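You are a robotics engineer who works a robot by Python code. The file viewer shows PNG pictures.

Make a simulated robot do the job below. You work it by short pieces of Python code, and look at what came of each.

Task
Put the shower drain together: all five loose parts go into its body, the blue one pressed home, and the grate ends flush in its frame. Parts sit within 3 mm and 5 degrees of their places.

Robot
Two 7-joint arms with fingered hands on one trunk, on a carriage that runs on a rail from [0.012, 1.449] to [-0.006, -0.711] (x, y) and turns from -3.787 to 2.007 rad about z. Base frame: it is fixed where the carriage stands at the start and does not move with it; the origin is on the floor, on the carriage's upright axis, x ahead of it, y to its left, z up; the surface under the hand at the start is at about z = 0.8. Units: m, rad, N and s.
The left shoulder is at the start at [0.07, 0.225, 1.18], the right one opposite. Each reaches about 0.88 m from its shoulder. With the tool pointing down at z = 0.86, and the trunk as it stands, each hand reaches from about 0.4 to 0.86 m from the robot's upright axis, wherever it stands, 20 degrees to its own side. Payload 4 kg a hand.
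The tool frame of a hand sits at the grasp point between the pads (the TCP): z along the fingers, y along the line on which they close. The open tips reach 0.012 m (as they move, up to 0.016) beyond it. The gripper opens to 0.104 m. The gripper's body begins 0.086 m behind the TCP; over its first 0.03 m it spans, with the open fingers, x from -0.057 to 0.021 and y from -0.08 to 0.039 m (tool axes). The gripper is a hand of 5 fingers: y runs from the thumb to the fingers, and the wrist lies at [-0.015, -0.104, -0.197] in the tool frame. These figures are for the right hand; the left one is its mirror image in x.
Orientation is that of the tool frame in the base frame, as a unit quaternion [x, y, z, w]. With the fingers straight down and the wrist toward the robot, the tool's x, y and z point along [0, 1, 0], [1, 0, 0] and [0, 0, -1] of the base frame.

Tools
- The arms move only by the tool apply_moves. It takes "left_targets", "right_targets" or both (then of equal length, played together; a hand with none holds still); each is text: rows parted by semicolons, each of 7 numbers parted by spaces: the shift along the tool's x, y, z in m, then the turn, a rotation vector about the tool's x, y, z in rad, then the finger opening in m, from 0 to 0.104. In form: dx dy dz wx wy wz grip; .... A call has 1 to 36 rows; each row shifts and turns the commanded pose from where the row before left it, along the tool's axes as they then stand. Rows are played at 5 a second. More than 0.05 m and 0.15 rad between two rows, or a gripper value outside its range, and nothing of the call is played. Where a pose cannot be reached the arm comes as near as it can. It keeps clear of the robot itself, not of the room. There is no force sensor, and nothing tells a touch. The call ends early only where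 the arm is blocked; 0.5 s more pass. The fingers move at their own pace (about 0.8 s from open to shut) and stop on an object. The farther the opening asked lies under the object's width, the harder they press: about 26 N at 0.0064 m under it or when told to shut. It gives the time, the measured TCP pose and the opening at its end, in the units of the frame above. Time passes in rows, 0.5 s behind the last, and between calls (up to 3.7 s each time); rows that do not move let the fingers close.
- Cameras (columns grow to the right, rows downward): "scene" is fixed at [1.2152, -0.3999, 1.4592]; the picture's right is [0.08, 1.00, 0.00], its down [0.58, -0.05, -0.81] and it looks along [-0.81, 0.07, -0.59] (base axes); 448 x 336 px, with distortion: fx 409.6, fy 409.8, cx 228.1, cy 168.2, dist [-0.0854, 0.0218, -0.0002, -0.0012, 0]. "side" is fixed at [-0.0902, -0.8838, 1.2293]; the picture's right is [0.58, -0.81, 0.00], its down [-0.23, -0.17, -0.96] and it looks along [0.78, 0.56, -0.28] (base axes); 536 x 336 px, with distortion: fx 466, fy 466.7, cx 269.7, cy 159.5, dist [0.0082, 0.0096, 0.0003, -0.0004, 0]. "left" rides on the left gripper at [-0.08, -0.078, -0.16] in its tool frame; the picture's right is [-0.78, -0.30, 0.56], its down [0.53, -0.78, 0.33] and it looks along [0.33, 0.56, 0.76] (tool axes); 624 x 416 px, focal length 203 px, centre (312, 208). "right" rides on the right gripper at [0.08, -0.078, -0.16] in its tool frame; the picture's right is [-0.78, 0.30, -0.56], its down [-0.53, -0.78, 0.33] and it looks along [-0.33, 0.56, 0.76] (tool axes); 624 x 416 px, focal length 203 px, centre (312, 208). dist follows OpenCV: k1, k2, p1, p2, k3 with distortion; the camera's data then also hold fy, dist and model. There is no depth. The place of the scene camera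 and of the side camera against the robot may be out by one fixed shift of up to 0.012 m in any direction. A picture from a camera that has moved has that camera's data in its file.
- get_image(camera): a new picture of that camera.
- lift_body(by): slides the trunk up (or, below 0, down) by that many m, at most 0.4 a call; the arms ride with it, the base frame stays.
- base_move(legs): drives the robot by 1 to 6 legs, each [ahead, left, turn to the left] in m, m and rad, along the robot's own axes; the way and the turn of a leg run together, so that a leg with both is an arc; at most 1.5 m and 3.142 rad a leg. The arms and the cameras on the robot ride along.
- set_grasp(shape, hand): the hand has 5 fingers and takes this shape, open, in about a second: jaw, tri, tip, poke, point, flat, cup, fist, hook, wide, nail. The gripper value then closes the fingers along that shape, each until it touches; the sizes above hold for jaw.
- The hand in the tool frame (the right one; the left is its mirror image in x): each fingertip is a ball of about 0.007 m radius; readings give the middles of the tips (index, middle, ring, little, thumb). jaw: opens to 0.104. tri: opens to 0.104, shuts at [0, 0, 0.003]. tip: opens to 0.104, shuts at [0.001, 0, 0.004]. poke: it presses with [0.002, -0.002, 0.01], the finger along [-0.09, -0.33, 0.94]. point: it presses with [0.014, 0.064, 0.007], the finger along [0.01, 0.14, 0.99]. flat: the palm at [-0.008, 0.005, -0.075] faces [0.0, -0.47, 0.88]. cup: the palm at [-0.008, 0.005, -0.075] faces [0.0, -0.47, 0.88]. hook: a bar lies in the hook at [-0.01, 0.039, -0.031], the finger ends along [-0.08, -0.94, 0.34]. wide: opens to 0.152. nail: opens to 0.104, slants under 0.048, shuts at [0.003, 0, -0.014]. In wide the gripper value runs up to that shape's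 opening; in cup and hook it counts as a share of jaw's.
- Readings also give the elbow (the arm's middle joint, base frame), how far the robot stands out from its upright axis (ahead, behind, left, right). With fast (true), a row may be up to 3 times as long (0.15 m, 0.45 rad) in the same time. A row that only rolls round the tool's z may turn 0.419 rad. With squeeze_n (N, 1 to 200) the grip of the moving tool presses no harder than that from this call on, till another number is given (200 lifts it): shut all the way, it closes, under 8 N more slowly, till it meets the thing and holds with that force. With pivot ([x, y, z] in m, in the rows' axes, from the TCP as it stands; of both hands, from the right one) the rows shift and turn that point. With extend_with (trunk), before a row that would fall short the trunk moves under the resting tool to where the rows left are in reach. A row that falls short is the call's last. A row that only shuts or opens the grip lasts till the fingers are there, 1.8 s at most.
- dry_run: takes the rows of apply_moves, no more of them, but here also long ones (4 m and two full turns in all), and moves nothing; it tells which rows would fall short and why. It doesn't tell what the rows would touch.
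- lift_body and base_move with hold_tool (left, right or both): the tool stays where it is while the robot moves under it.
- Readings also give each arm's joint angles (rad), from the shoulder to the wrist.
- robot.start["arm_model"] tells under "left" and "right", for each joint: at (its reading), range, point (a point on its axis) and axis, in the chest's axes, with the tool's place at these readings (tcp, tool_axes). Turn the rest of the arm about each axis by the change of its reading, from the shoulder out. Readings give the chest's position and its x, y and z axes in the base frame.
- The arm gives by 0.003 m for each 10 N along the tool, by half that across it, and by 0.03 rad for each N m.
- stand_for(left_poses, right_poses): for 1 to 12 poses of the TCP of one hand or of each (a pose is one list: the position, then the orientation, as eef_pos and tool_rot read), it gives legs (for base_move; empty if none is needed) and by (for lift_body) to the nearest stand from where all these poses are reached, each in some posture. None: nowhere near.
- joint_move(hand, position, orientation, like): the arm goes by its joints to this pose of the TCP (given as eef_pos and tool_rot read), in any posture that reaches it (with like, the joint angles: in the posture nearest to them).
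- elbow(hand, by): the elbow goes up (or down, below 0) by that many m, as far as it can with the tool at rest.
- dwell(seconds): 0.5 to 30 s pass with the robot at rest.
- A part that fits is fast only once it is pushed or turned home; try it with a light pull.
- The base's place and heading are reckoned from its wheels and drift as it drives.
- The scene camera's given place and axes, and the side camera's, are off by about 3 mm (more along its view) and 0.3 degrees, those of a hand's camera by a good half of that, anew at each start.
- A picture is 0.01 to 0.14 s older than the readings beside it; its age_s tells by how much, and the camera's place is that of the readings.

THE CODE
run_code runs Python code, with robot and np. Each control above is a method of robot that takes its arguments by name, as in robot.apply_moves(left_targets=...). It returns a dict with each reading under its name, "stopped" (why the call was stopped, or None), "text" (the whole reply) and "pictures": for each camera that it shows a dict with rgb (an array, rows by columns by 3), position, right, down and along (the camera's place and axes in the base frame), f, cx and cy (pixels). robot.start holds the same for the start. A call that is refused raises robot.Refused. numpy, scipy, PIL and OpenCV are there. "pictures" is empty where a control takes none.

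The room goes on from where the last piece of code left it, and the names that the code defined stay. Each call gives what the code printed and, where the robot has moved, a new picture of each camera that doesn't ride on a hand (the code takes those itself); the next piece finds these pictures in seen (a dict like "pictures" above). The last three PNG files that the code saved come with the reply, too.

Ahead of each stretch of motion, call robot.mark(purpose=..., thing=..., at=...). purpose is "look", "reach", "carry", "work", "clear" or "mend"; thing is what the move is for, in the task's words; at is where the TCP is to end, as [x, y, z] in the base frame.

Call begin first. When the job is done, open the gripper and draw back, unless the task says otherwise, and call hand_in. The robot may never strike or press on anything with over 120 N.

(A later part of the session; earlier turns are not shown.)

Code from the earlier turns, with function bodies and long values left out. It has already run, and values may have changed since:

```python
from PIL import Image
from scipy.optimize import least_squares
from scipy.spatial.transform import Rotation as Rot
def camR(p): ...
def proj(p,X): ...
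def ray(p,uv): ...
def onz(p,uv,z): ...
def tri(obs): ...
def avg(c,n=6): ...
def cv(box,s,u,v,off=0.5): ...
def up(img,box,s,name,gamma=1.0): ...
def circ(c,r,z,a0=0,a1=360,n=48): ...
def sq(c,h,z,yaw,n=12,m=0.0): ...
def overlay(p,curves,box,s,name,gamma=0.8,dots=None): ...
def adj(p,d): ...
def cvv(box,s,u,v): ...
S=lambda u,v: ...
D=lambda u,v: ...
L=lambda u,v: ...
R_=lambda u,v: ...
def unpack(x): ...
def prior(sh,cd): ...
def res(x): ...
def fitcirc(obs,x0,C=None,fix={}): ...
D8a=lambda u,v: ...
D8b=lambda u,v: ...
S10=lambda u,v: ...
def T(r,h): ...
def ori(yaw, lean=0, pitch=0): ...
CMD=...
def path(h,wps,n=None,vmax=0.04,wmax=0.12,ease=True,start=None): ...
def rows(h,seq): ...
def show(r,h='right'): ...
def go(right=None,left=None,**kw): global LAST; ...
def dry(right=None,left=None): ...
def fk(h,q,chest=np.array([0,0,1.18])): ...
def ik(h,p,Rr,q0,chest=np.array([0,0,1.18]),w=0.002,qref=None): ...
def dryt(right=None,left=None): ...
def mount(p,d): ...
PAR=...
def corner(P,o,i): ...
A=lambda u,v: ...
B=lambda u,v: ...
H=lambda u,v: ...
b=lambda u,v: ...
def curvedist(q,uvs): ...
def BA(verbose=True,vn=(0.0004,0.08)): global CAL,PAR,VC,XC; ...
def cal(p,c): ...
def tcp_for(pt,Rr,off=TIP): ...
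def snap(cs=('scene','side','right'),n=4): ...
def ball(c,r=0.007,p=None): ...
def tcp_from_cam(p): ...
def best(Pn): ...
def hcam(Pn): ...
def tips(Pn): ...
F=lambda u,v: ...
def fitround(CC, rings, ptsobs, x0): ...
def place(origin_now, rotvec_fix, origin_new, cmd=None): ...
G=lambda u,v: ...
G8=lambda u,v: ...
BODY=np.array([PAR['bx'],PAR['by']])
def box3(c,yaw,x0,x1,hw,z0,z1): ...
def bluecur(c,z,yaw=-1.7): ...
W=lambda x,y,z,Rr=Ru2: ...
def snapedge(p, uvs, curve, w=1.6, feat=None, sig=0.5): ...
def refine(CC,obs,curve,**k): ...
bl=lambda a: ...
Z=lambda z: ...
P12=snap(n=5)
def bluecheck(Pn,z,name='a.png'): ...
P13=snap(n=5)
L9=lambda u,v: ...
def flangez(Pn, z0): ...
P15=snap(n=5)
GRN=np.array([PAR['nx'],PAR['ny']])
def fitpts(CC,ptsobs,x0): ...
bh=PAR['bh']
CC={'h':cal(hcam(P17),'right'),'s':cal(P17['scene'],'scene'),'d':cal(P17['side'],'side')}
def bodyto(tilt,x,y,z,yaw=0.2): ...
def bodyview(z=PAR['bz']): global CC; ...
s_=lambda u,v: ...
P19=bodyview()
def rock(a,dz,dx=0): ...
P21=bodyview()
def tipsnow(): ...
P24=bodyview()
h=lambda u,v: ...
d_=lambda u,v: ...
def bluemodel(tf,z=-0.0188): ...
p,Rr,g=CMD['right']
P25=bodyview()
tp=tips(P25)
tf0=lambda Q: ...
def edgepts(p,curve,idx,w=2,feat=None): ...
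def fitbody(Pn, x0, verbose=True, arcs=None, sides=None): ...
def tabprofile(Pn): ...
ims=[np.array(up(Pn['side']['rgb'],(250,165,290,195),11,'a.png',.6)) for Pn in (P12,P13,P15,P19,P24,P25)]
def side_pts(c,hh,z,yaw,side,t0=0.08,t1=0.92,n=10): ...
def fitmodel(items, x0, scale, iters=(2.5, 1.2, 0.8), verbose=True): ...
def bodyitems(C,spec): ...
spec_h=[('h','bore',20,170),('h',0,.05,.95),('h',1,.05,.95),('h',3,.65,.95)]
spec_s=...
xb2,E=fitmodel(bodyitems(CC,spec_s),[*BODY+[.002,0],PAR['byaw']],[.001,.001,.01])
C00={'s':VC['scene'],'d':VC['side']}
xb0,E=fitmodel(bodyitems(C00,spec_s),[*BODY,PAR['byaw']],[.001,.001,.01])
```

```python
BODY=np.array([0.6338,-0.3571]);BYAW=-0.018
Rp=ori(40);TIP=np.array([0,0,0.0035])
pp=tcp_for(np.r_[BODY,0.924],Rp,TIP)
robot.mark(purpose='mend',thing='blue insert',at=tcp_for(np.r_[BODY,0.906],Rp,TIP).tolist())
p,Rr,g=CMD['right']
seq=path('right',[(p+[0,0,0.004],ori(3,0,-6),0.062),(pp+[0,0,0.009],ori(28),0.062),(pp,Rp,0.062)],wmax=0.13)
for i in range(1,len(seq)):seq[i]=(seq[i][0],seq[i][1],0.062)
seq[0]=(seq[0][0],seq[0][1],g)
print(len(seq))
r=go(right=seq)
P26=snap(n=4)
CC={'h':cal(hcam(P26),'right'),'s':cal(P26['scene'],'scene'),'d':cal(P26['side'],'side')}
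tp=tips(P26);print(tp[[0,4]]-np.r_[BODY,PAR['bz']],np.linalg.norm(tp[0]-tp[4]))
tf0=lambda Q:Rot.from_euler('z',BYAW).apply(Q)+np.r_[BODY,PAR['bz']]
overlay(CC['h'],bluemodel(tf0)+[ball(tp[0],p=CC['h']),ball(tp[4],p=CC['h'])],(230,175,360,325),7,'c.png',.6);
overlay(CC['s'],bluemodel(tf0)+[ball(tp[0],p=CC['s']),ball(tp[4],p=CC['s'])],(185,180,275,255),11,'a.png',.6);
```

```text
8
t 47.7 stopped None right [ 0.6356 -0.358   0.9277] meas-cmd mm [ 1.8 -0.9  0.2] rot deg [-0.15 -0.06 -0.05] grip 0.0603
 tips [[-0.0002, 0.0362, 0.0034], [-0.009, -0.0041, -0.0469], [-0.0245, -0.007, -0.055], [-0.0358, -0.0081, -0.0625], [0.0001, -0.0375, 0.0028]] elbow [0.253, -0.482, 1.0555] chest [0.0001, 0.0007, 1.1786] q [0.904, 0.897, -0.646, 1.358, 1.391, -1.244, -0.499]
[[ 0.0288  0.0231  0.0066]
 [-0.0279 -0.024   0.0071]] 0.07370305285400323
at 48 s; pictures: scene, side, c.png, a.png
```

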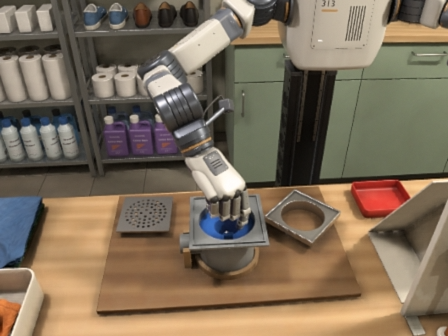

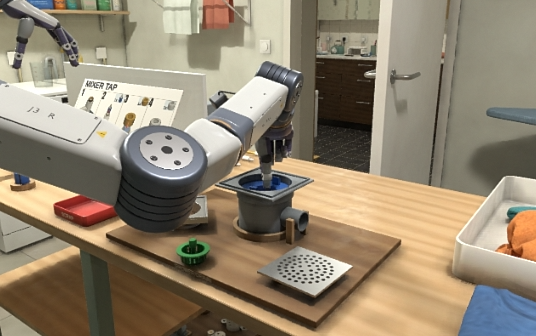

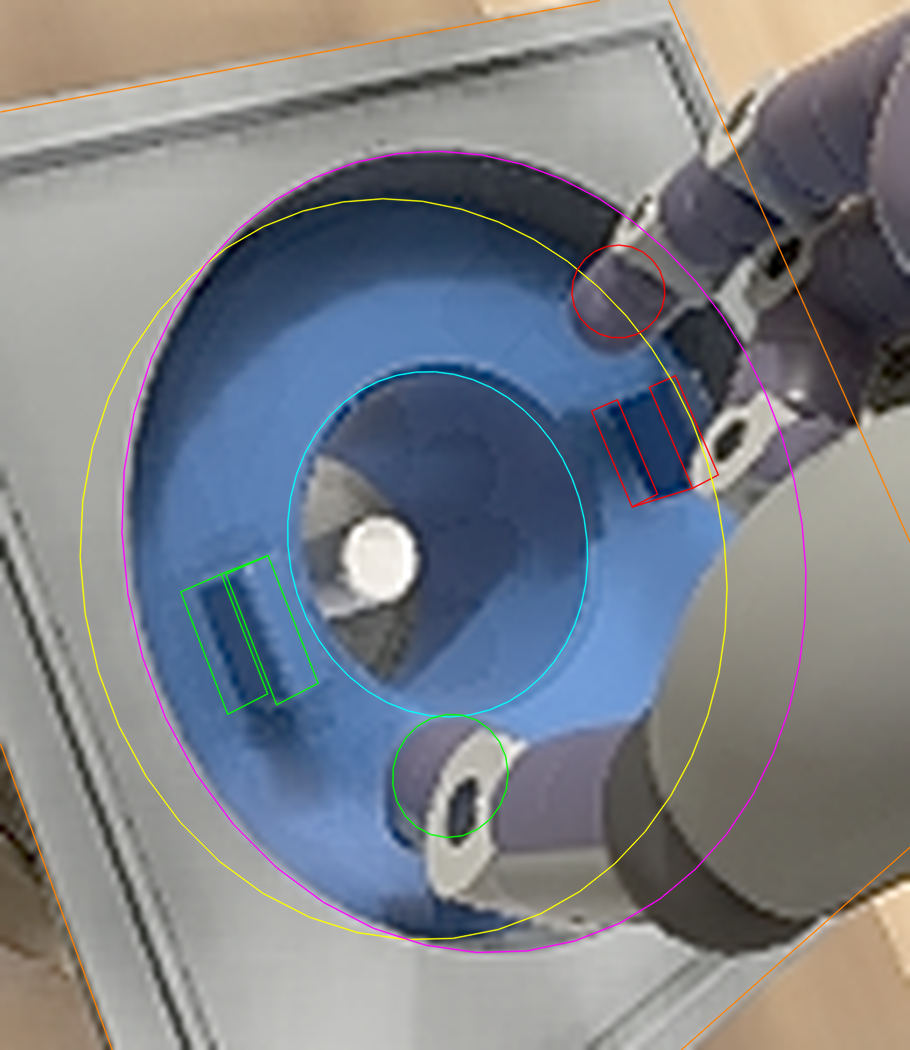

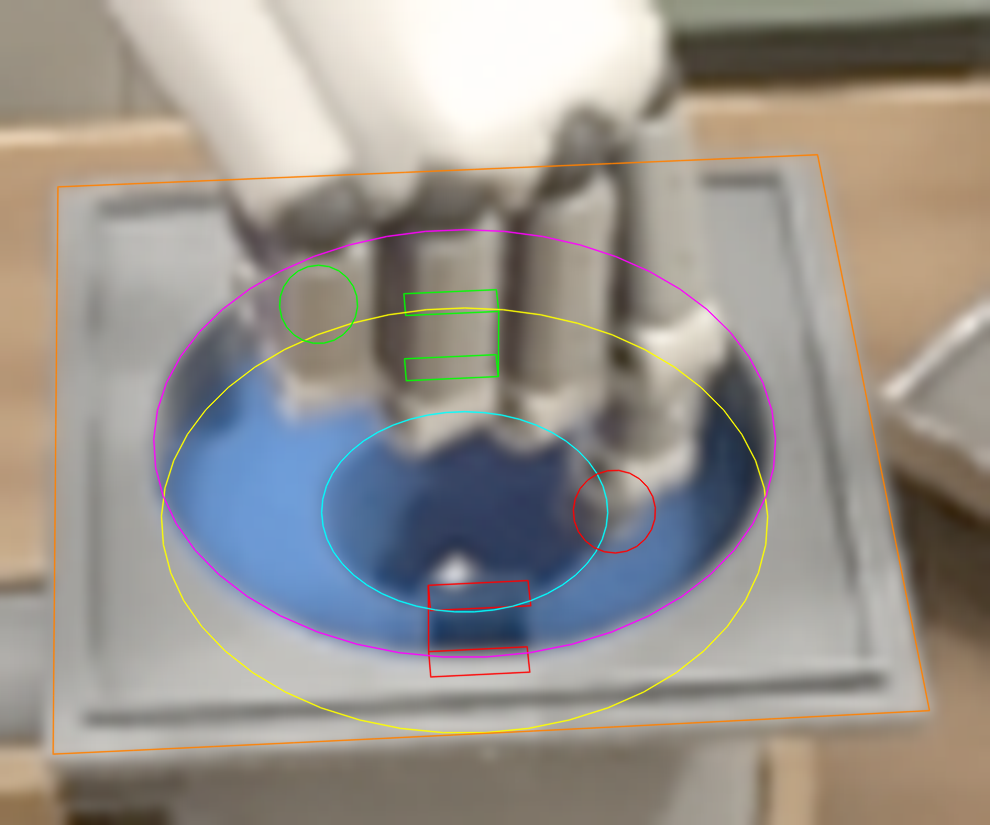

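```python
p,Rr,g=CMD['right']
robot.mark(purpose='work',thing='blue insert',at=(p+[0,0,-0.019]).tolist())
r=go(right=[(p+[0,0,-dz],Rr,g) for dz in (0.007,0.014,0.019,0.024,0.028,0.030)])
P27=snap(n=4)
def wallpx(Pn):
    a=Pn['side']['rgb'].astype(float);return np.round(a[168:192,258:270,1].mean(1)).astype(int)
ims=[np.array(up(Pn['side']['rgb'],(240,160,300,200),11,'a.png',.6)) for Pn in (P26,P27)]
Image.fromarray(np.hstack(ims)).save('a.png')
ims=[np.array(up(Pn['right']['rgb'],(230,175,360,325),5,'b.png',.6)) for Pn in (P26,P27)]
Image.fromarray(np.hstack(ims)).save('b.png')
```

```text
t 49.1 stopped None right [ 0.6352 -0.3564  0.9117] meas-cmd mm [ 1.4  0.7 14.2] rot deg [-0.35 -0.47 -0.16] grip 0.0616
 tips [[-0.0003, 0.0375, 0.0043], [-0.0089, -0.0028, -0.0469], [-0.0245, -0.007, -0.055], [-0.0358, -0.0081, -0.0625], [-0.0001, -0.0404, 0.0017]] elbow [0.2523, -0.4796, 1.0472] chest [-0.0021, 0.0014, 1.1798] q [0.876, 0.885, -0.649, 1.34, 1.379, -1.21, -0.518]
at 49 s; pictures: scene, side, a.png, b.png
```

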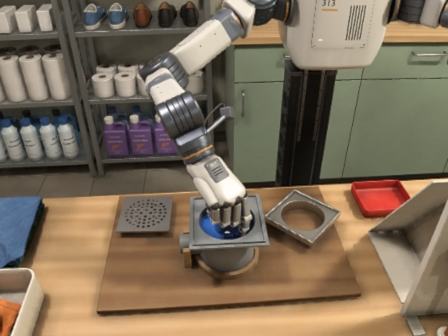

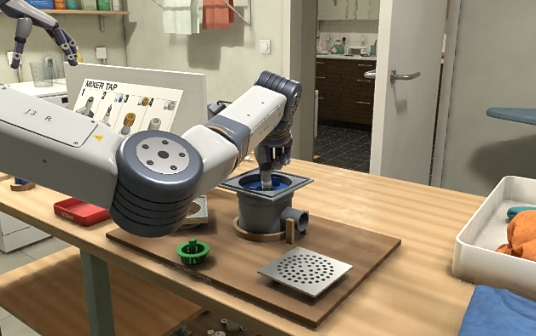

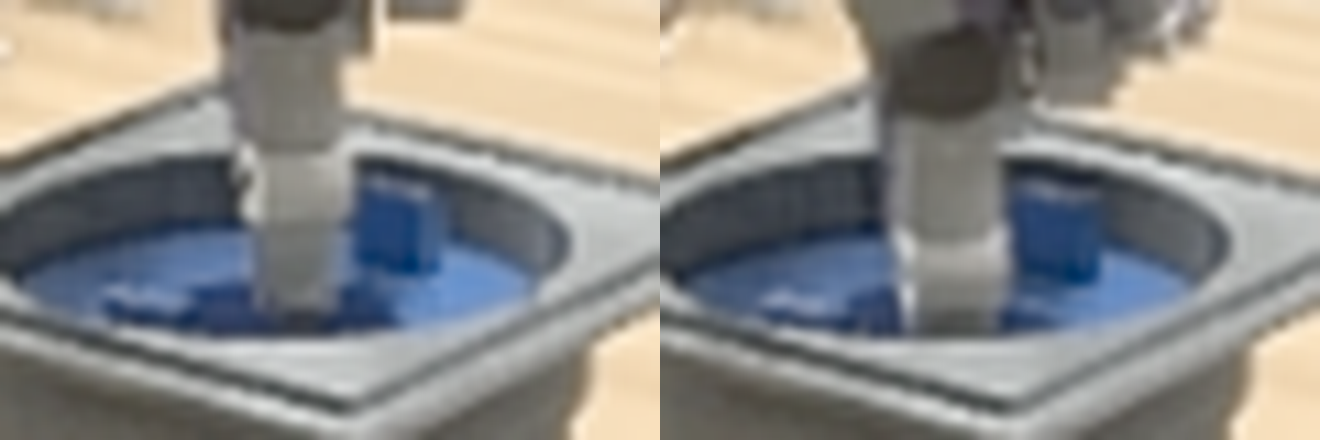

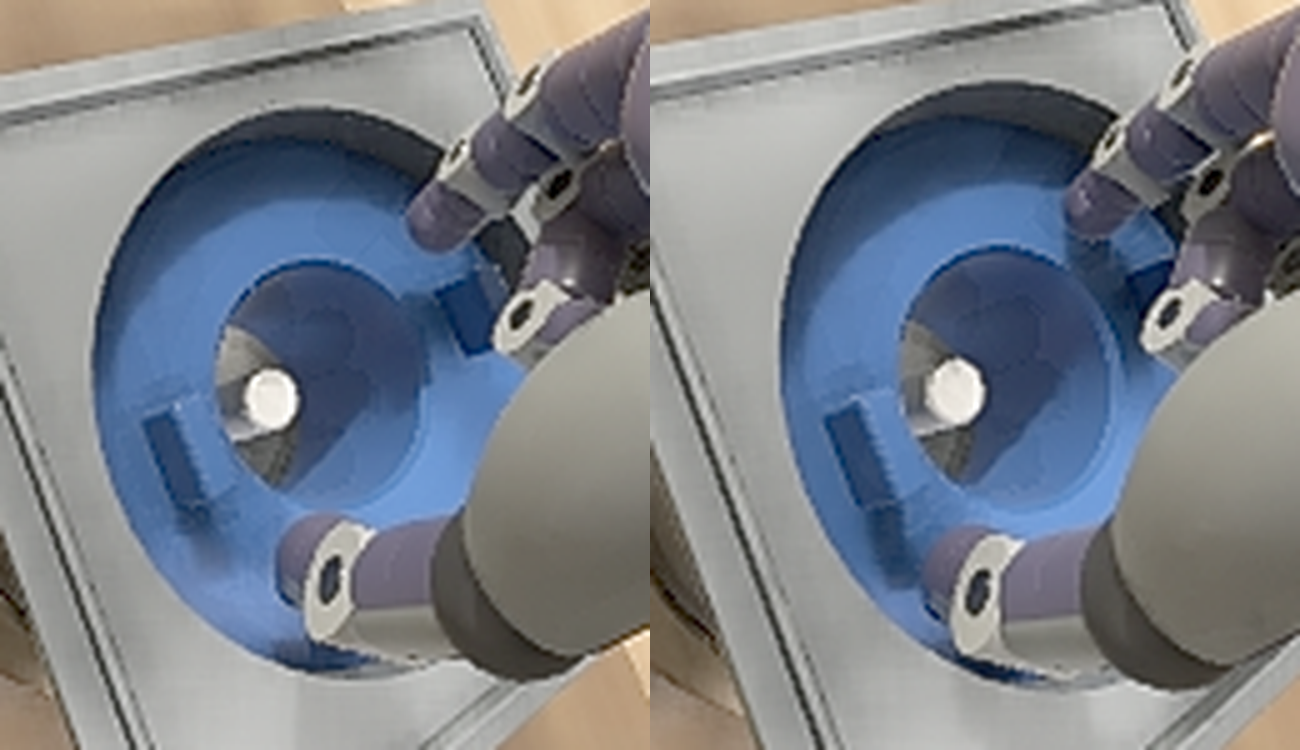

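```python
Rg=ori(35);TIP=np.array([0,0,0.003])
pgn=tcp_for(np.r_[GRN,0.870],Rg,TIP)
robot.mark(purpose='reach',thing='green strainer',at=tcp_for(np.r_[GRN,0.847],Rg,TIP).tolist())
p,Rr,g=CMD['right']
seq=[(p+[0,0,dz],Rr,g) for dz in (0.008,0.02,0.036)]
seq+=path('right',[(np.array([0.60,-0.352,0.955]),ori(39),g),(np.array([0.52,-0.34,0.952]),ori(37),0.036),(np.r_[GRN+[0.012,-0.001],0.915],Rg,0.036),(pgn,Rg,0.036)],vmax=0.032,start=seq[-1])
print(dryt(right=seq)['text'][:100],len(seq))
r=go(right=seq)
P28=snap(n=5)
print(wallpx(P28),'\n',wallpx(P19),'\n',wallpx(P25))
CC={'h':cal(hcam(P28),'right'),'s':cal(P28['scene'],'scene'),'d':cal(P28['side'],'side')}
tp=tips(P28);print(tp[[0,4]],GRN)
cur=[circ(GRN,PAR['nr'],PAR['nz']),circ(GRN,PAR['nr2'],PAR['nz']),circ(GRN,.0065,PAR['npz'])]
overlay(CC['h'],cur+[ball(tp[0],p=CC['h']),ball(tp[4],p=CC['h'])],(240,190,350,300),9,'a.png',.7);
overlay(CC['s'],cur+[ball(tp[0],p=CC['s']),ball(tp[4],p=CC['s'])],(185,150,275,255),9,'b.png',.7);
up(P28['side']['rgb'],(160,160,320,275),7,'c.png',.7);
```

```text
every row is in reach
right fingertips at the last pose, as now bent (base frame): [[0.48, -0.309, 0 13
t 52.1 stopped None right [ 0.4504 -0.3304  0.8723] meas-cmd mm [ 0.2  0.1 -0.7] rot deg [ 0.1  -0.05  0.23] grip 0.034
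 tips [[0.0002, 0.0251, 0.0045], [-0.0092, -0.0038, -0.0471], [-0.0245, -0.007, -0.055], [-0.0358, -0.0081, -0.0625], [-0.0004, -0.0256, 0.0032]] elbow [0.0986, -0.5589, 1.1382] chest [0.0011, 0.0004, 1.18] q [0.319, 1.45, -0.613, 2.08, 1.351, -0.73, -0.038]
[120 137 164 188 191 141  69  59  65  63  63  60  55  77 105 109 113 116  99  70  54  49  66 200] 
 [ 98  99 134 166 179 165  41  19  23  22  22  23  16  29  67  71  74  77  49  37  32  27  45 157] 
 [120 132 157 180 186 115  33  24  25  25  26  21  22  63  74  82  88  58  34  32  32  26  45 160]
[[ 0.471  -0.3157  0.8677]
 [ 0.4299 -0.3454  0.8689]] [ 0.4502 -0.3305]
at 52 s; pictures: scene, side, a.png, b.png, c.png
```

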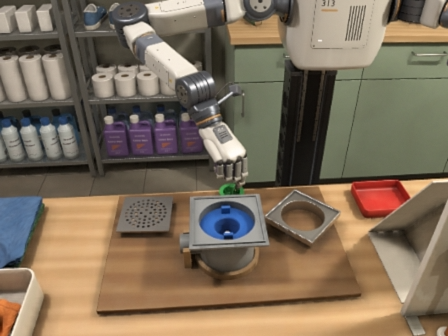

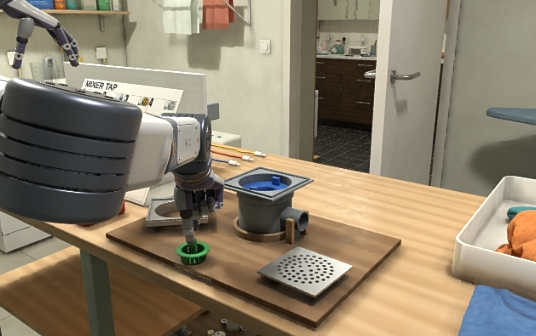

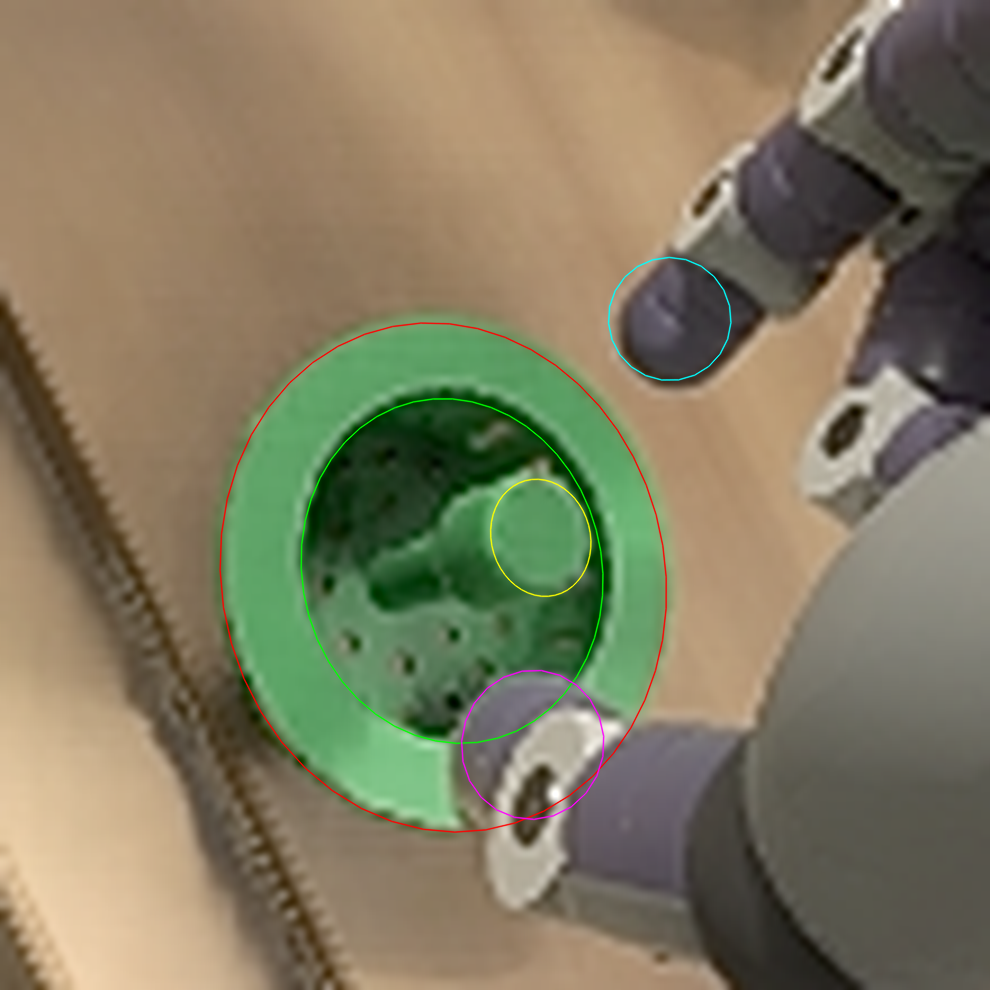

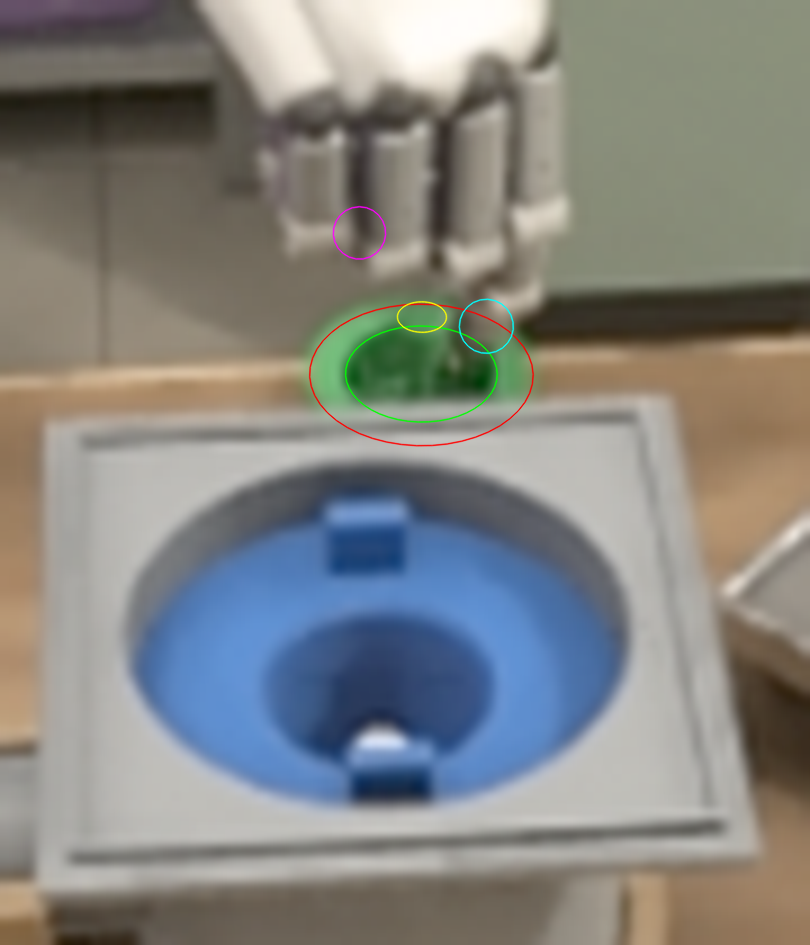

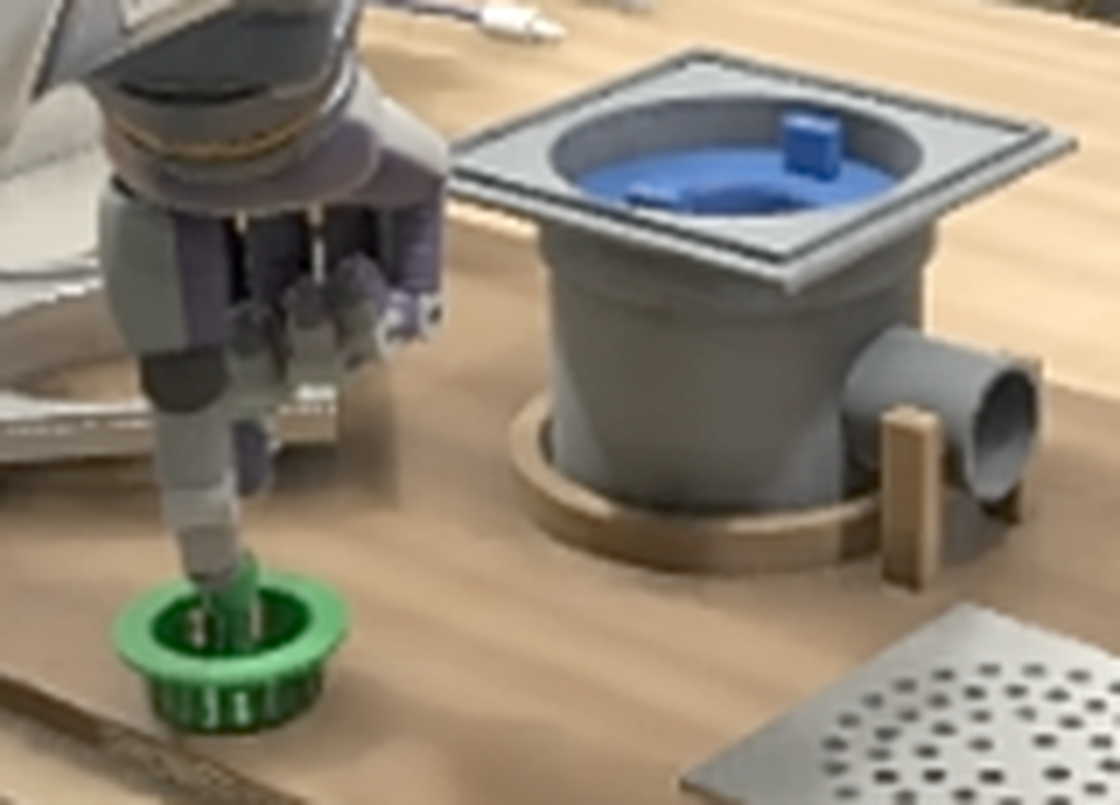

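```python
pg=CMD['right'][0]+[0.0003,0.0005,-0.0205]
seq=path('right',[(pg,Rg,0.030)],n=3)+[(pg,Rg,0.0)]
r=go(right=seq,squeeze_n=8)
P29=snap(n=3)
q=cal(hcam(P29),'right');tp=tips(P29)
overlay(q,cur+[ball(tp[0],p=q),ball(tp[4],p=q)],(250,190,360,300),8,'a.png',.7);
up(P29['side']['rgb'],(165,215,225,275),12,'c.png',.7);
```

```text
t 54.8 stopped None right [ 0.4519 -0.3289  0.8537] meas-cmd mm [1.4 1.1 1.2] rot deg [ 0.1  -0.05  0.23] grip 0.0124
 tips [[0.001, 0.0128, 0.0039], [-0.0081, -0.0033, -0.0514], [-0.0242, -0.0072, -0.0605], [-0.0359, -0.0083, -0.0653], [0.0003, -0.0108, 0.003]] elbow [0.108, -0.559, 1.1218] chest [0.001, 0.0005, 1.18] q [0.3, 1.414, -0.632, 2.056, 1.304, -0.71, -0.038]
at 55 s; pictures: scene, side, a.png, c.png
```

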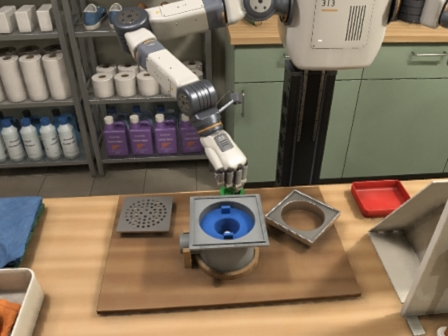

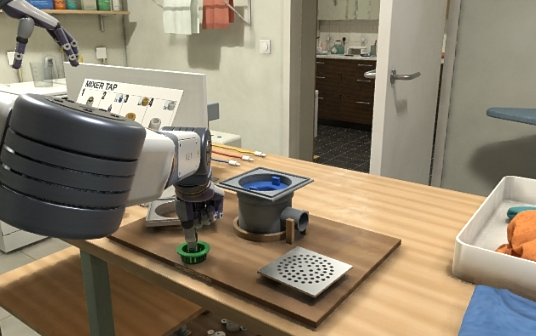

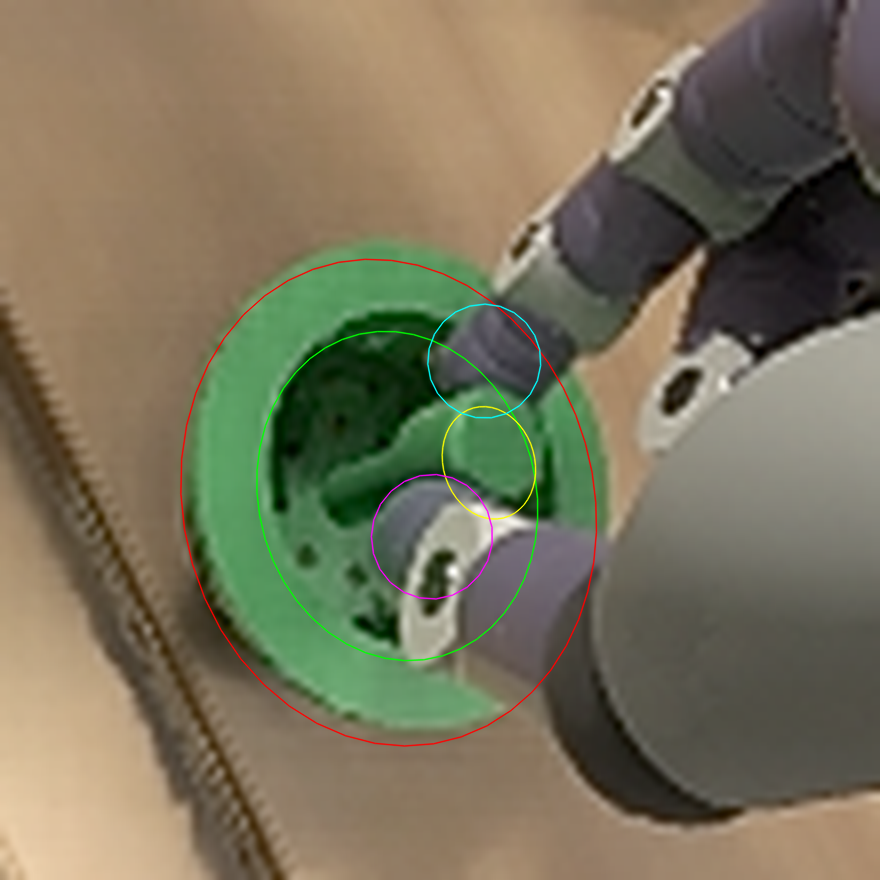

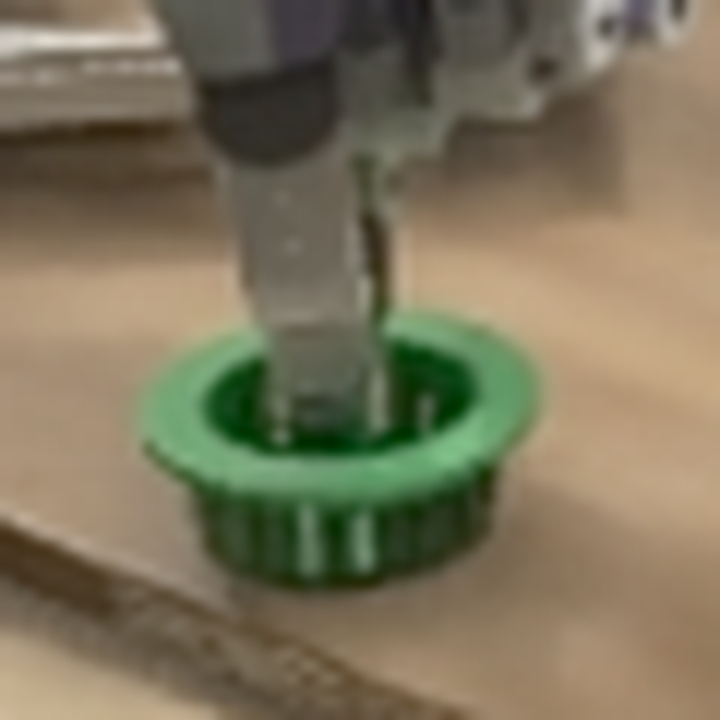

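```python
o_now=np.r_[GRN+[0.0012,0.0008],PAR['nz']]
offn=Rg.inv().apply(o_now-pg);Rg2=ori(30)
W=lambda x,y,z,Rr=Rg2:(tcp_for([x,y,z],Rr,offn),Rr,0)
robot.mark(purpose='carry',thing='green strainer',at=W(*BODY,0.902)[0].tolist())
seq=path('right',[W(o_now[0]+.002,o_now[1],0.865,Rg),W(0.49,-0.336,0.94,Rg),W(0.56,-0.347,0.962),W(BODY[0]-0.012,BODY[1]+0.001,0.955),W(*BODY,0.928)],vmax=0.028)
print(len(seq),dryt(right=seq)['text'][:100])
r=go(right=seq)
P30=snap(n=5)
CC={'h':cal(hcam(P30),'right'),'s':cal(P30['scene'],'scene'),'d':cal(P30['side'],'side')}
cur=[circ(BODY,PAR['nr'],.928),circ(BODY,.0255,.899),circ(BODY,PAR['br'],PAR['bz']),circ(BODY,.0234,.908)]
overlay(CC['h'],cur,(220,180,360,320),8,'a.png',.7);
overlay(CC['s'],cur,(190,185,270,250),12,'b.png',.7);
overlay(CC['d'],cur,(230,150,305,200),14,'c.png',.7);
```

```text
13 every row is in reach
right fingertips at the last pose, as now bent (base frame): [[0.644, -0.35, 0
t 57.8 stopped None right [ 0.6344 -0.3581  0.9432] meas-cmd mm [ 1.5 -0.8 -1.2] rot deg [0.06 0.1  0.41] grip 0.0108
 tips [[0.001, 0.0122, 0.0049], [-0.0082, -0.0023, -0.058], [-0.0253, -0.0048, -0.0659], [-0.037, -0.0066, -0.07], [0.001, -0.0113, 0.0033]] elbow [0.2501, -0.4849, 1.0591] chest [0.0007, -0.0007, 1.1809] q [0.897, 0.915, -0.63, 1.44, 1.283, -1.239, -0.267]
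at 58 s; pictures: scene, side, a.png, b.png, c.png
```

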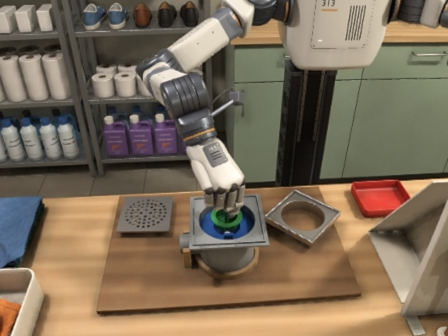

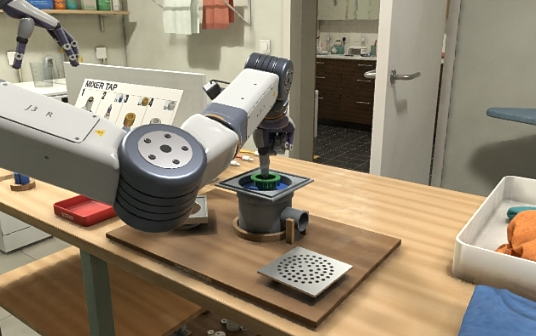

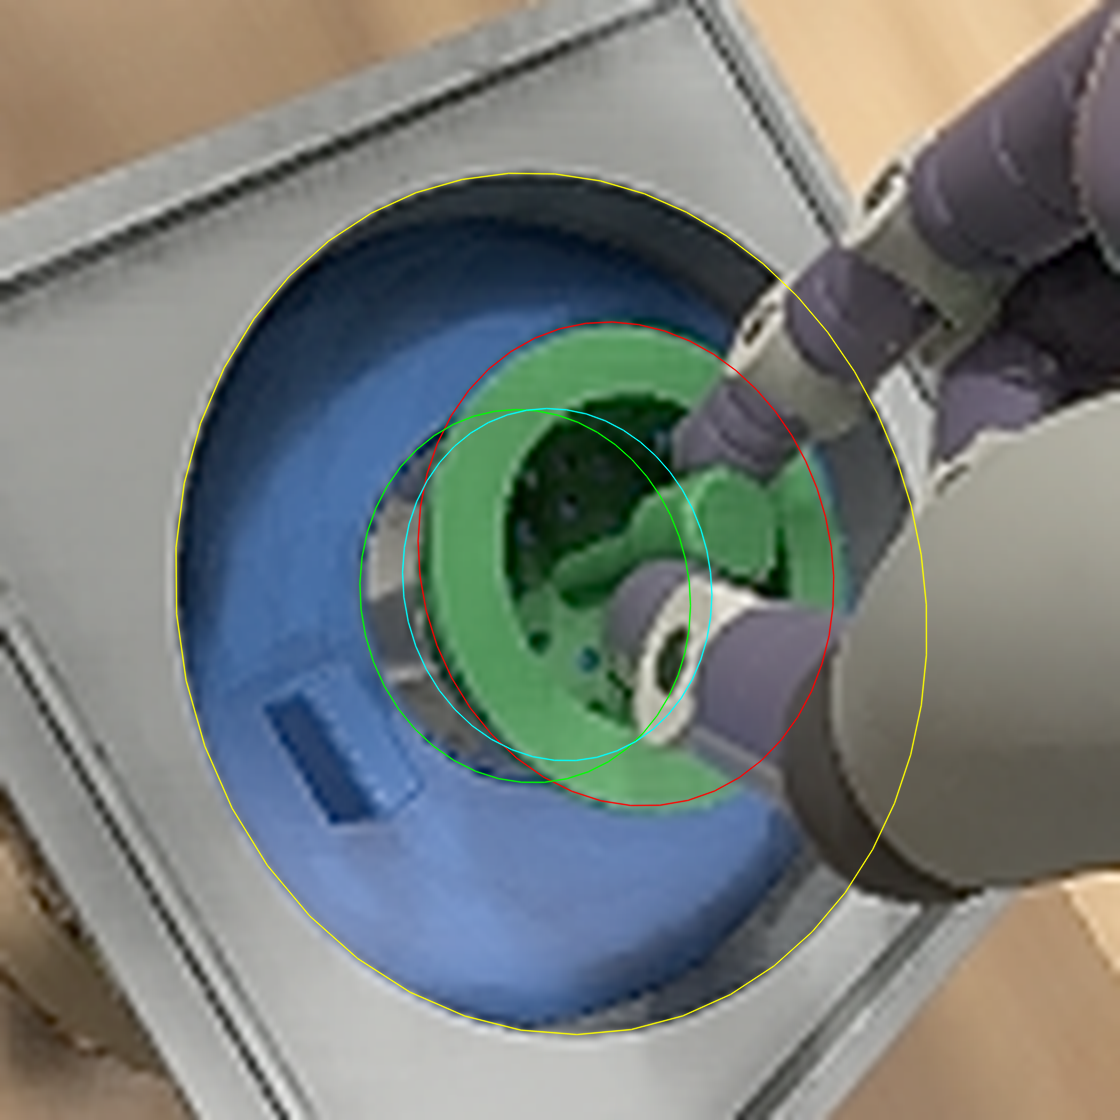

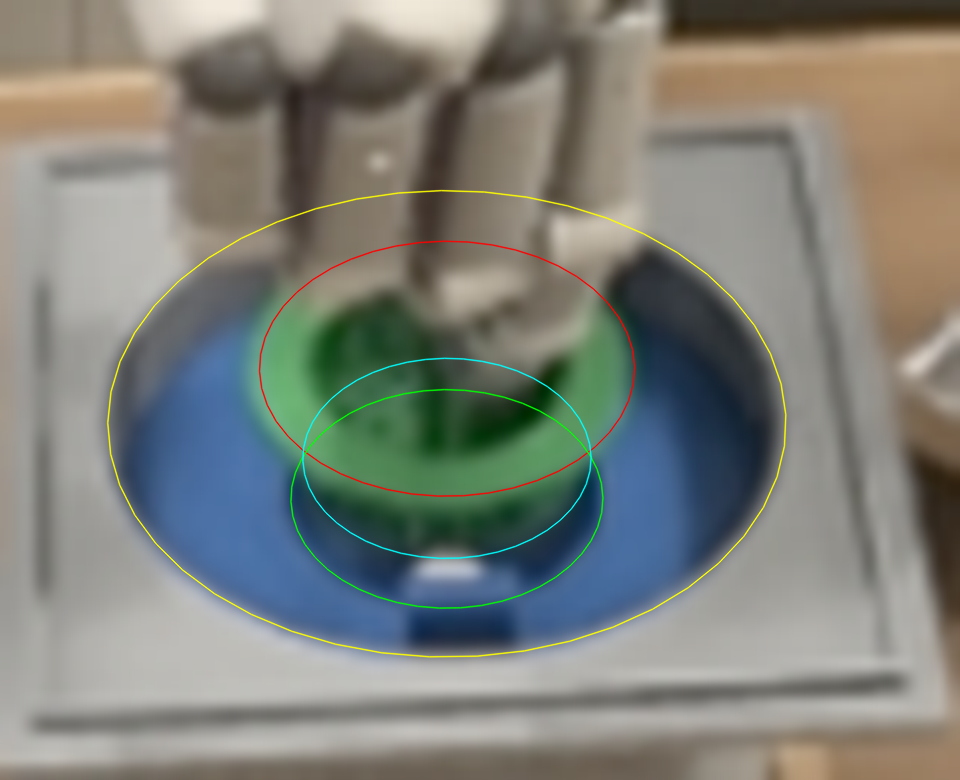

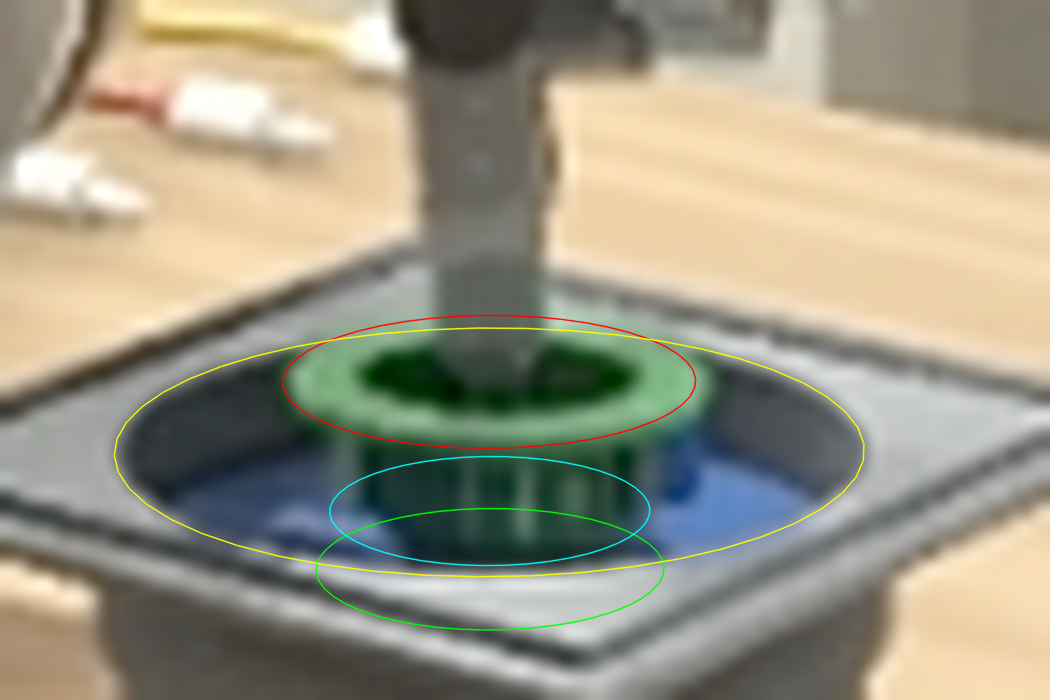

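```python
h=lambda u,v:('h',cvv((220,180),8,u,v));s_=lambda u,v:('s',cvv((190,185),12,u,v));d_=lambda u,v:('d',cvv((230,150),14,u,v))
gf=lambda a:a[...,1]-0.5*a[...,0]-0.5*a[...,2]
fl=[h(428,540),h(450,425),h(510,355),h(610,323),h(700,348),h(455,680),h(540,780),h(650,813),h(730,795),h(838,520),h(845,590),s_(247,370),s_(290,455),s_(440,503),s_(580,460),s_(630,375),d_(285,380),d_(716,380),d_(360,428),d_(500,446),d_(640,428)]
ho=[h(503,540),h(530,440),h(620,392),h(680,400),h(530,660),h(600,722),s_(308,365),s_(440,458),s_(350,432),s_(530,430),d_(355,378),d_(643,378),d_(500,412)]
fl=refine(CC,fl,circ(BODY,.03,.928,n=361),w=.7);ho=refine(CC,ho,circ(BODY,.0204,.928,n=361),w=.7)
xg,tfg=fitround(CC,[(.03,0,fl),(.0204,0,ho)],[],np.r_[BODY,.928])
xb3,E=fitmodel(bodyitems(CC,[('h','bore',-30,260),('s','bore',-120,120),('d','bore',100,330)]),[*BODY,BYAW],[.001,.001,.01])
tgt=xb3[:2];fix=-np.r_[xg[3:],0]*0.7
seq=[(*place(xg[:3],fix*min(1,k),np.r_[tgt,z]),0) for k,z in ((0.7,.925),(1,.921),(1,.915),(1,.909),(1,.904),(1,.9015))]
print(seq[-1][0]-CMD['right'][0])
```

```text
origin [ 0.6346 -0.3582  0.9282] tilt deg [-0.5381  0.376 ] rms 0.32
fit [ 0.6338 -0.3574 -0.018 ] median px 0.2 outl 3 / 76
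[-0.0008  0.0008 -0.0267]
at 58 s; pictures: none, as the robot has not moved
```

```python
r=go(right=seq)
P31=snap(n=4)
CC={'h':cal(hcam(P31),'right'),'s':cal(P31['scene'],'scene'),'d':cal(P31['side'],'side')}
BODY=xb3[:2].copy()
cur=[circ(BODY,PAR['nr'],.902),circ(BODY,PAR['nr2'],.902),circ(BODY,PAR['br'],PAR['bz'])]
overlay(CC['h'],cur,(230,180,370,320),7,'a.png',.7);
overlay(CC['s'],cur,(190,185,270,250),11,'b.png',.7);
overlay(CC['d'],cur,(230,150,305,200),12,'c.png',.7);
```

```text
t 59.6 stopped None right [ 0.6333 -0.3566  0.9187] meas-cmd mm [ 1.2 -0.   1. ] rot deg [ 0.01 -0.22 -0.16] grip 0.0108
 tips [[0.001, 0.0122, 0.0049], [-0.0082, -0.0023, -0.058], [-0.0253, -0.0048, -0.0659], [-0.037, -0.0066, -0.07], [0.001, -0.0113, 0.0033]] elbow [0.2381, -0.4861, 1.0449] chest [0.0005, -0.0005, 1.1809] q [0.836, 0.916, -0.627, 1.447, 1.269, -1.175, -0.267]
at 60 s; pictures: scene, side, a.png, b.png, c.png
```

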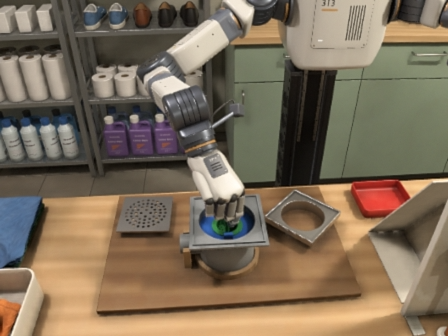

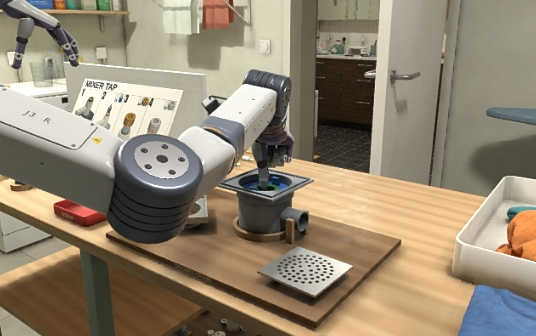

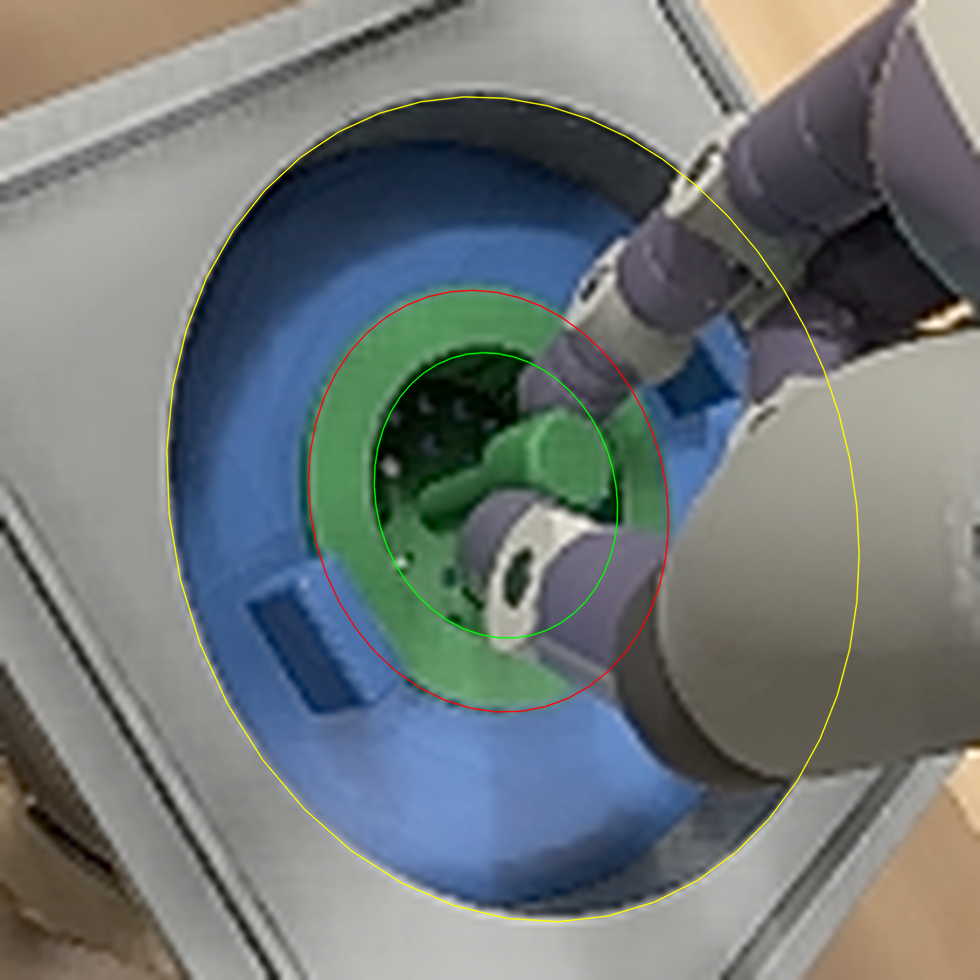

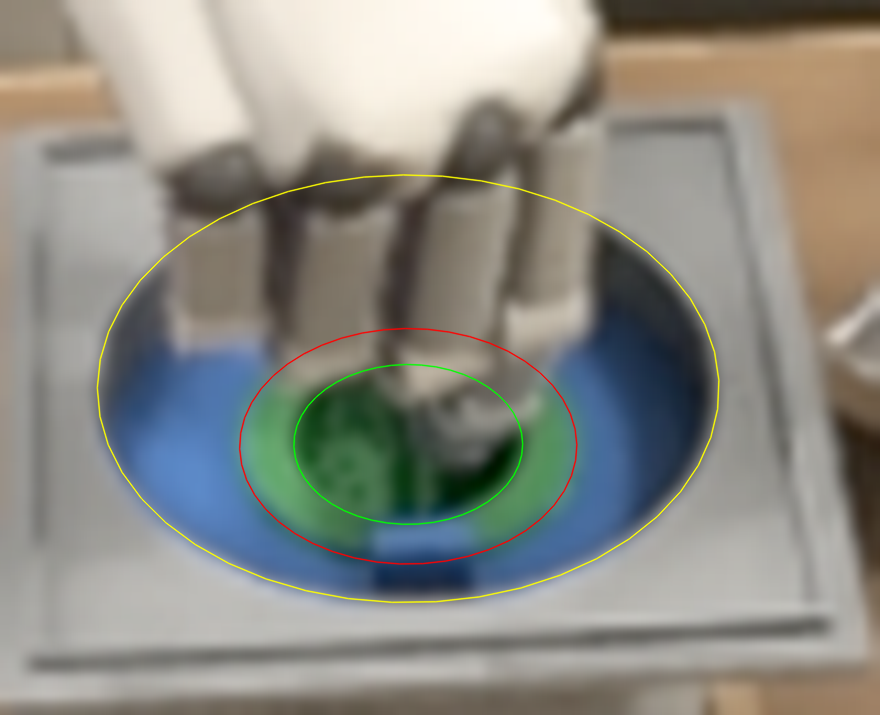

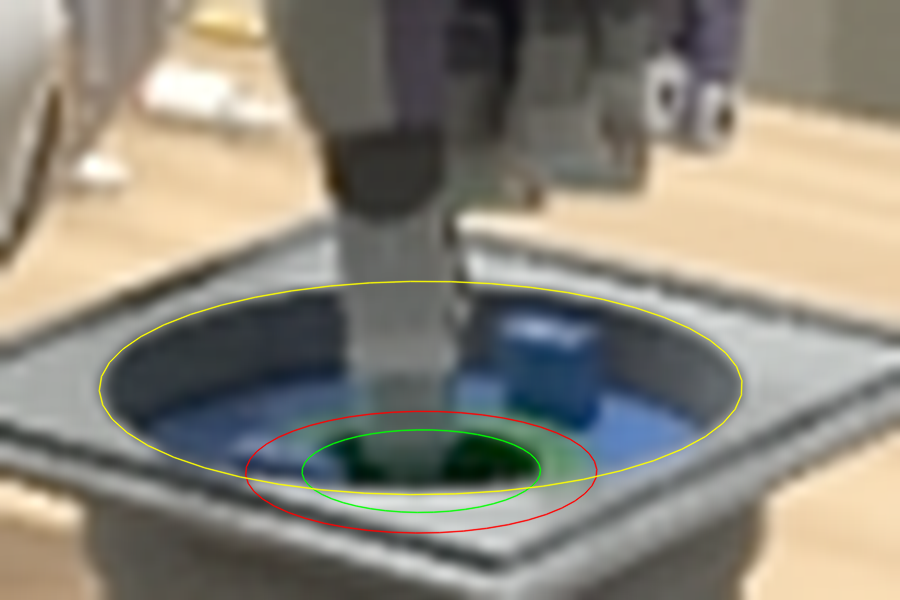

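```python
p,Rr,g=CMD['right']
robot.mark(purpose='clear',thing='green strainer',at=(p+[0,0,0.045]).tolist())
seq=[(p,Rr,0.028)]+[(p+[0,0,dz],Rr,0.028) for dz in (0.005,0.018,0.034,0.045)]
r=go(right=seq)
P32=snap(n=4)
CC={'h':cal(hcam(P32),'right'),'s':cal(P32['scene'],'scene'),'d':cal(P32['side'],'side')}
cur=[circ(BODY,PAR['nr'],.902),circ(BODY,PAR['nr2'],.902),circ(BODY,.007,.9212),circ(BODY,PAR['br'],PAR['bz']),sq(BODY,bh,PAR['bz'],BYAW)]
overlay(CC['h'],cur,(190,165,370,345),6,'a.png',.7);
overlay(CC['d'],cur,(210,150,320,205),10,'c.png',.7);
```

```text
t 61.7 stopped None right [ 0.6309 -0.3556  0.9634] meas-cmd mm [-1.2  1.   0.7] rot deg [ 0.   -0.22 -0.1 ] grip 0.0295
 tips [[0.0001, 0.0215, 0.0038], [-0.0092, -0.0044, -0.0479], [-0.024, -0.0066, -0.056], [-0.0365, -0.0076, -0.0621], [0.0006, -0.0222, 0.0028]] elbow [0.249, -0.4891, 1.0643] chest [0.0005, -0.0004, 1.1809] q [0.911, 0.927, -0.613, 1.47, 1.285, -1.264, -0.237]
at 62 s; pictures: scene, side, a.png, c.png
```

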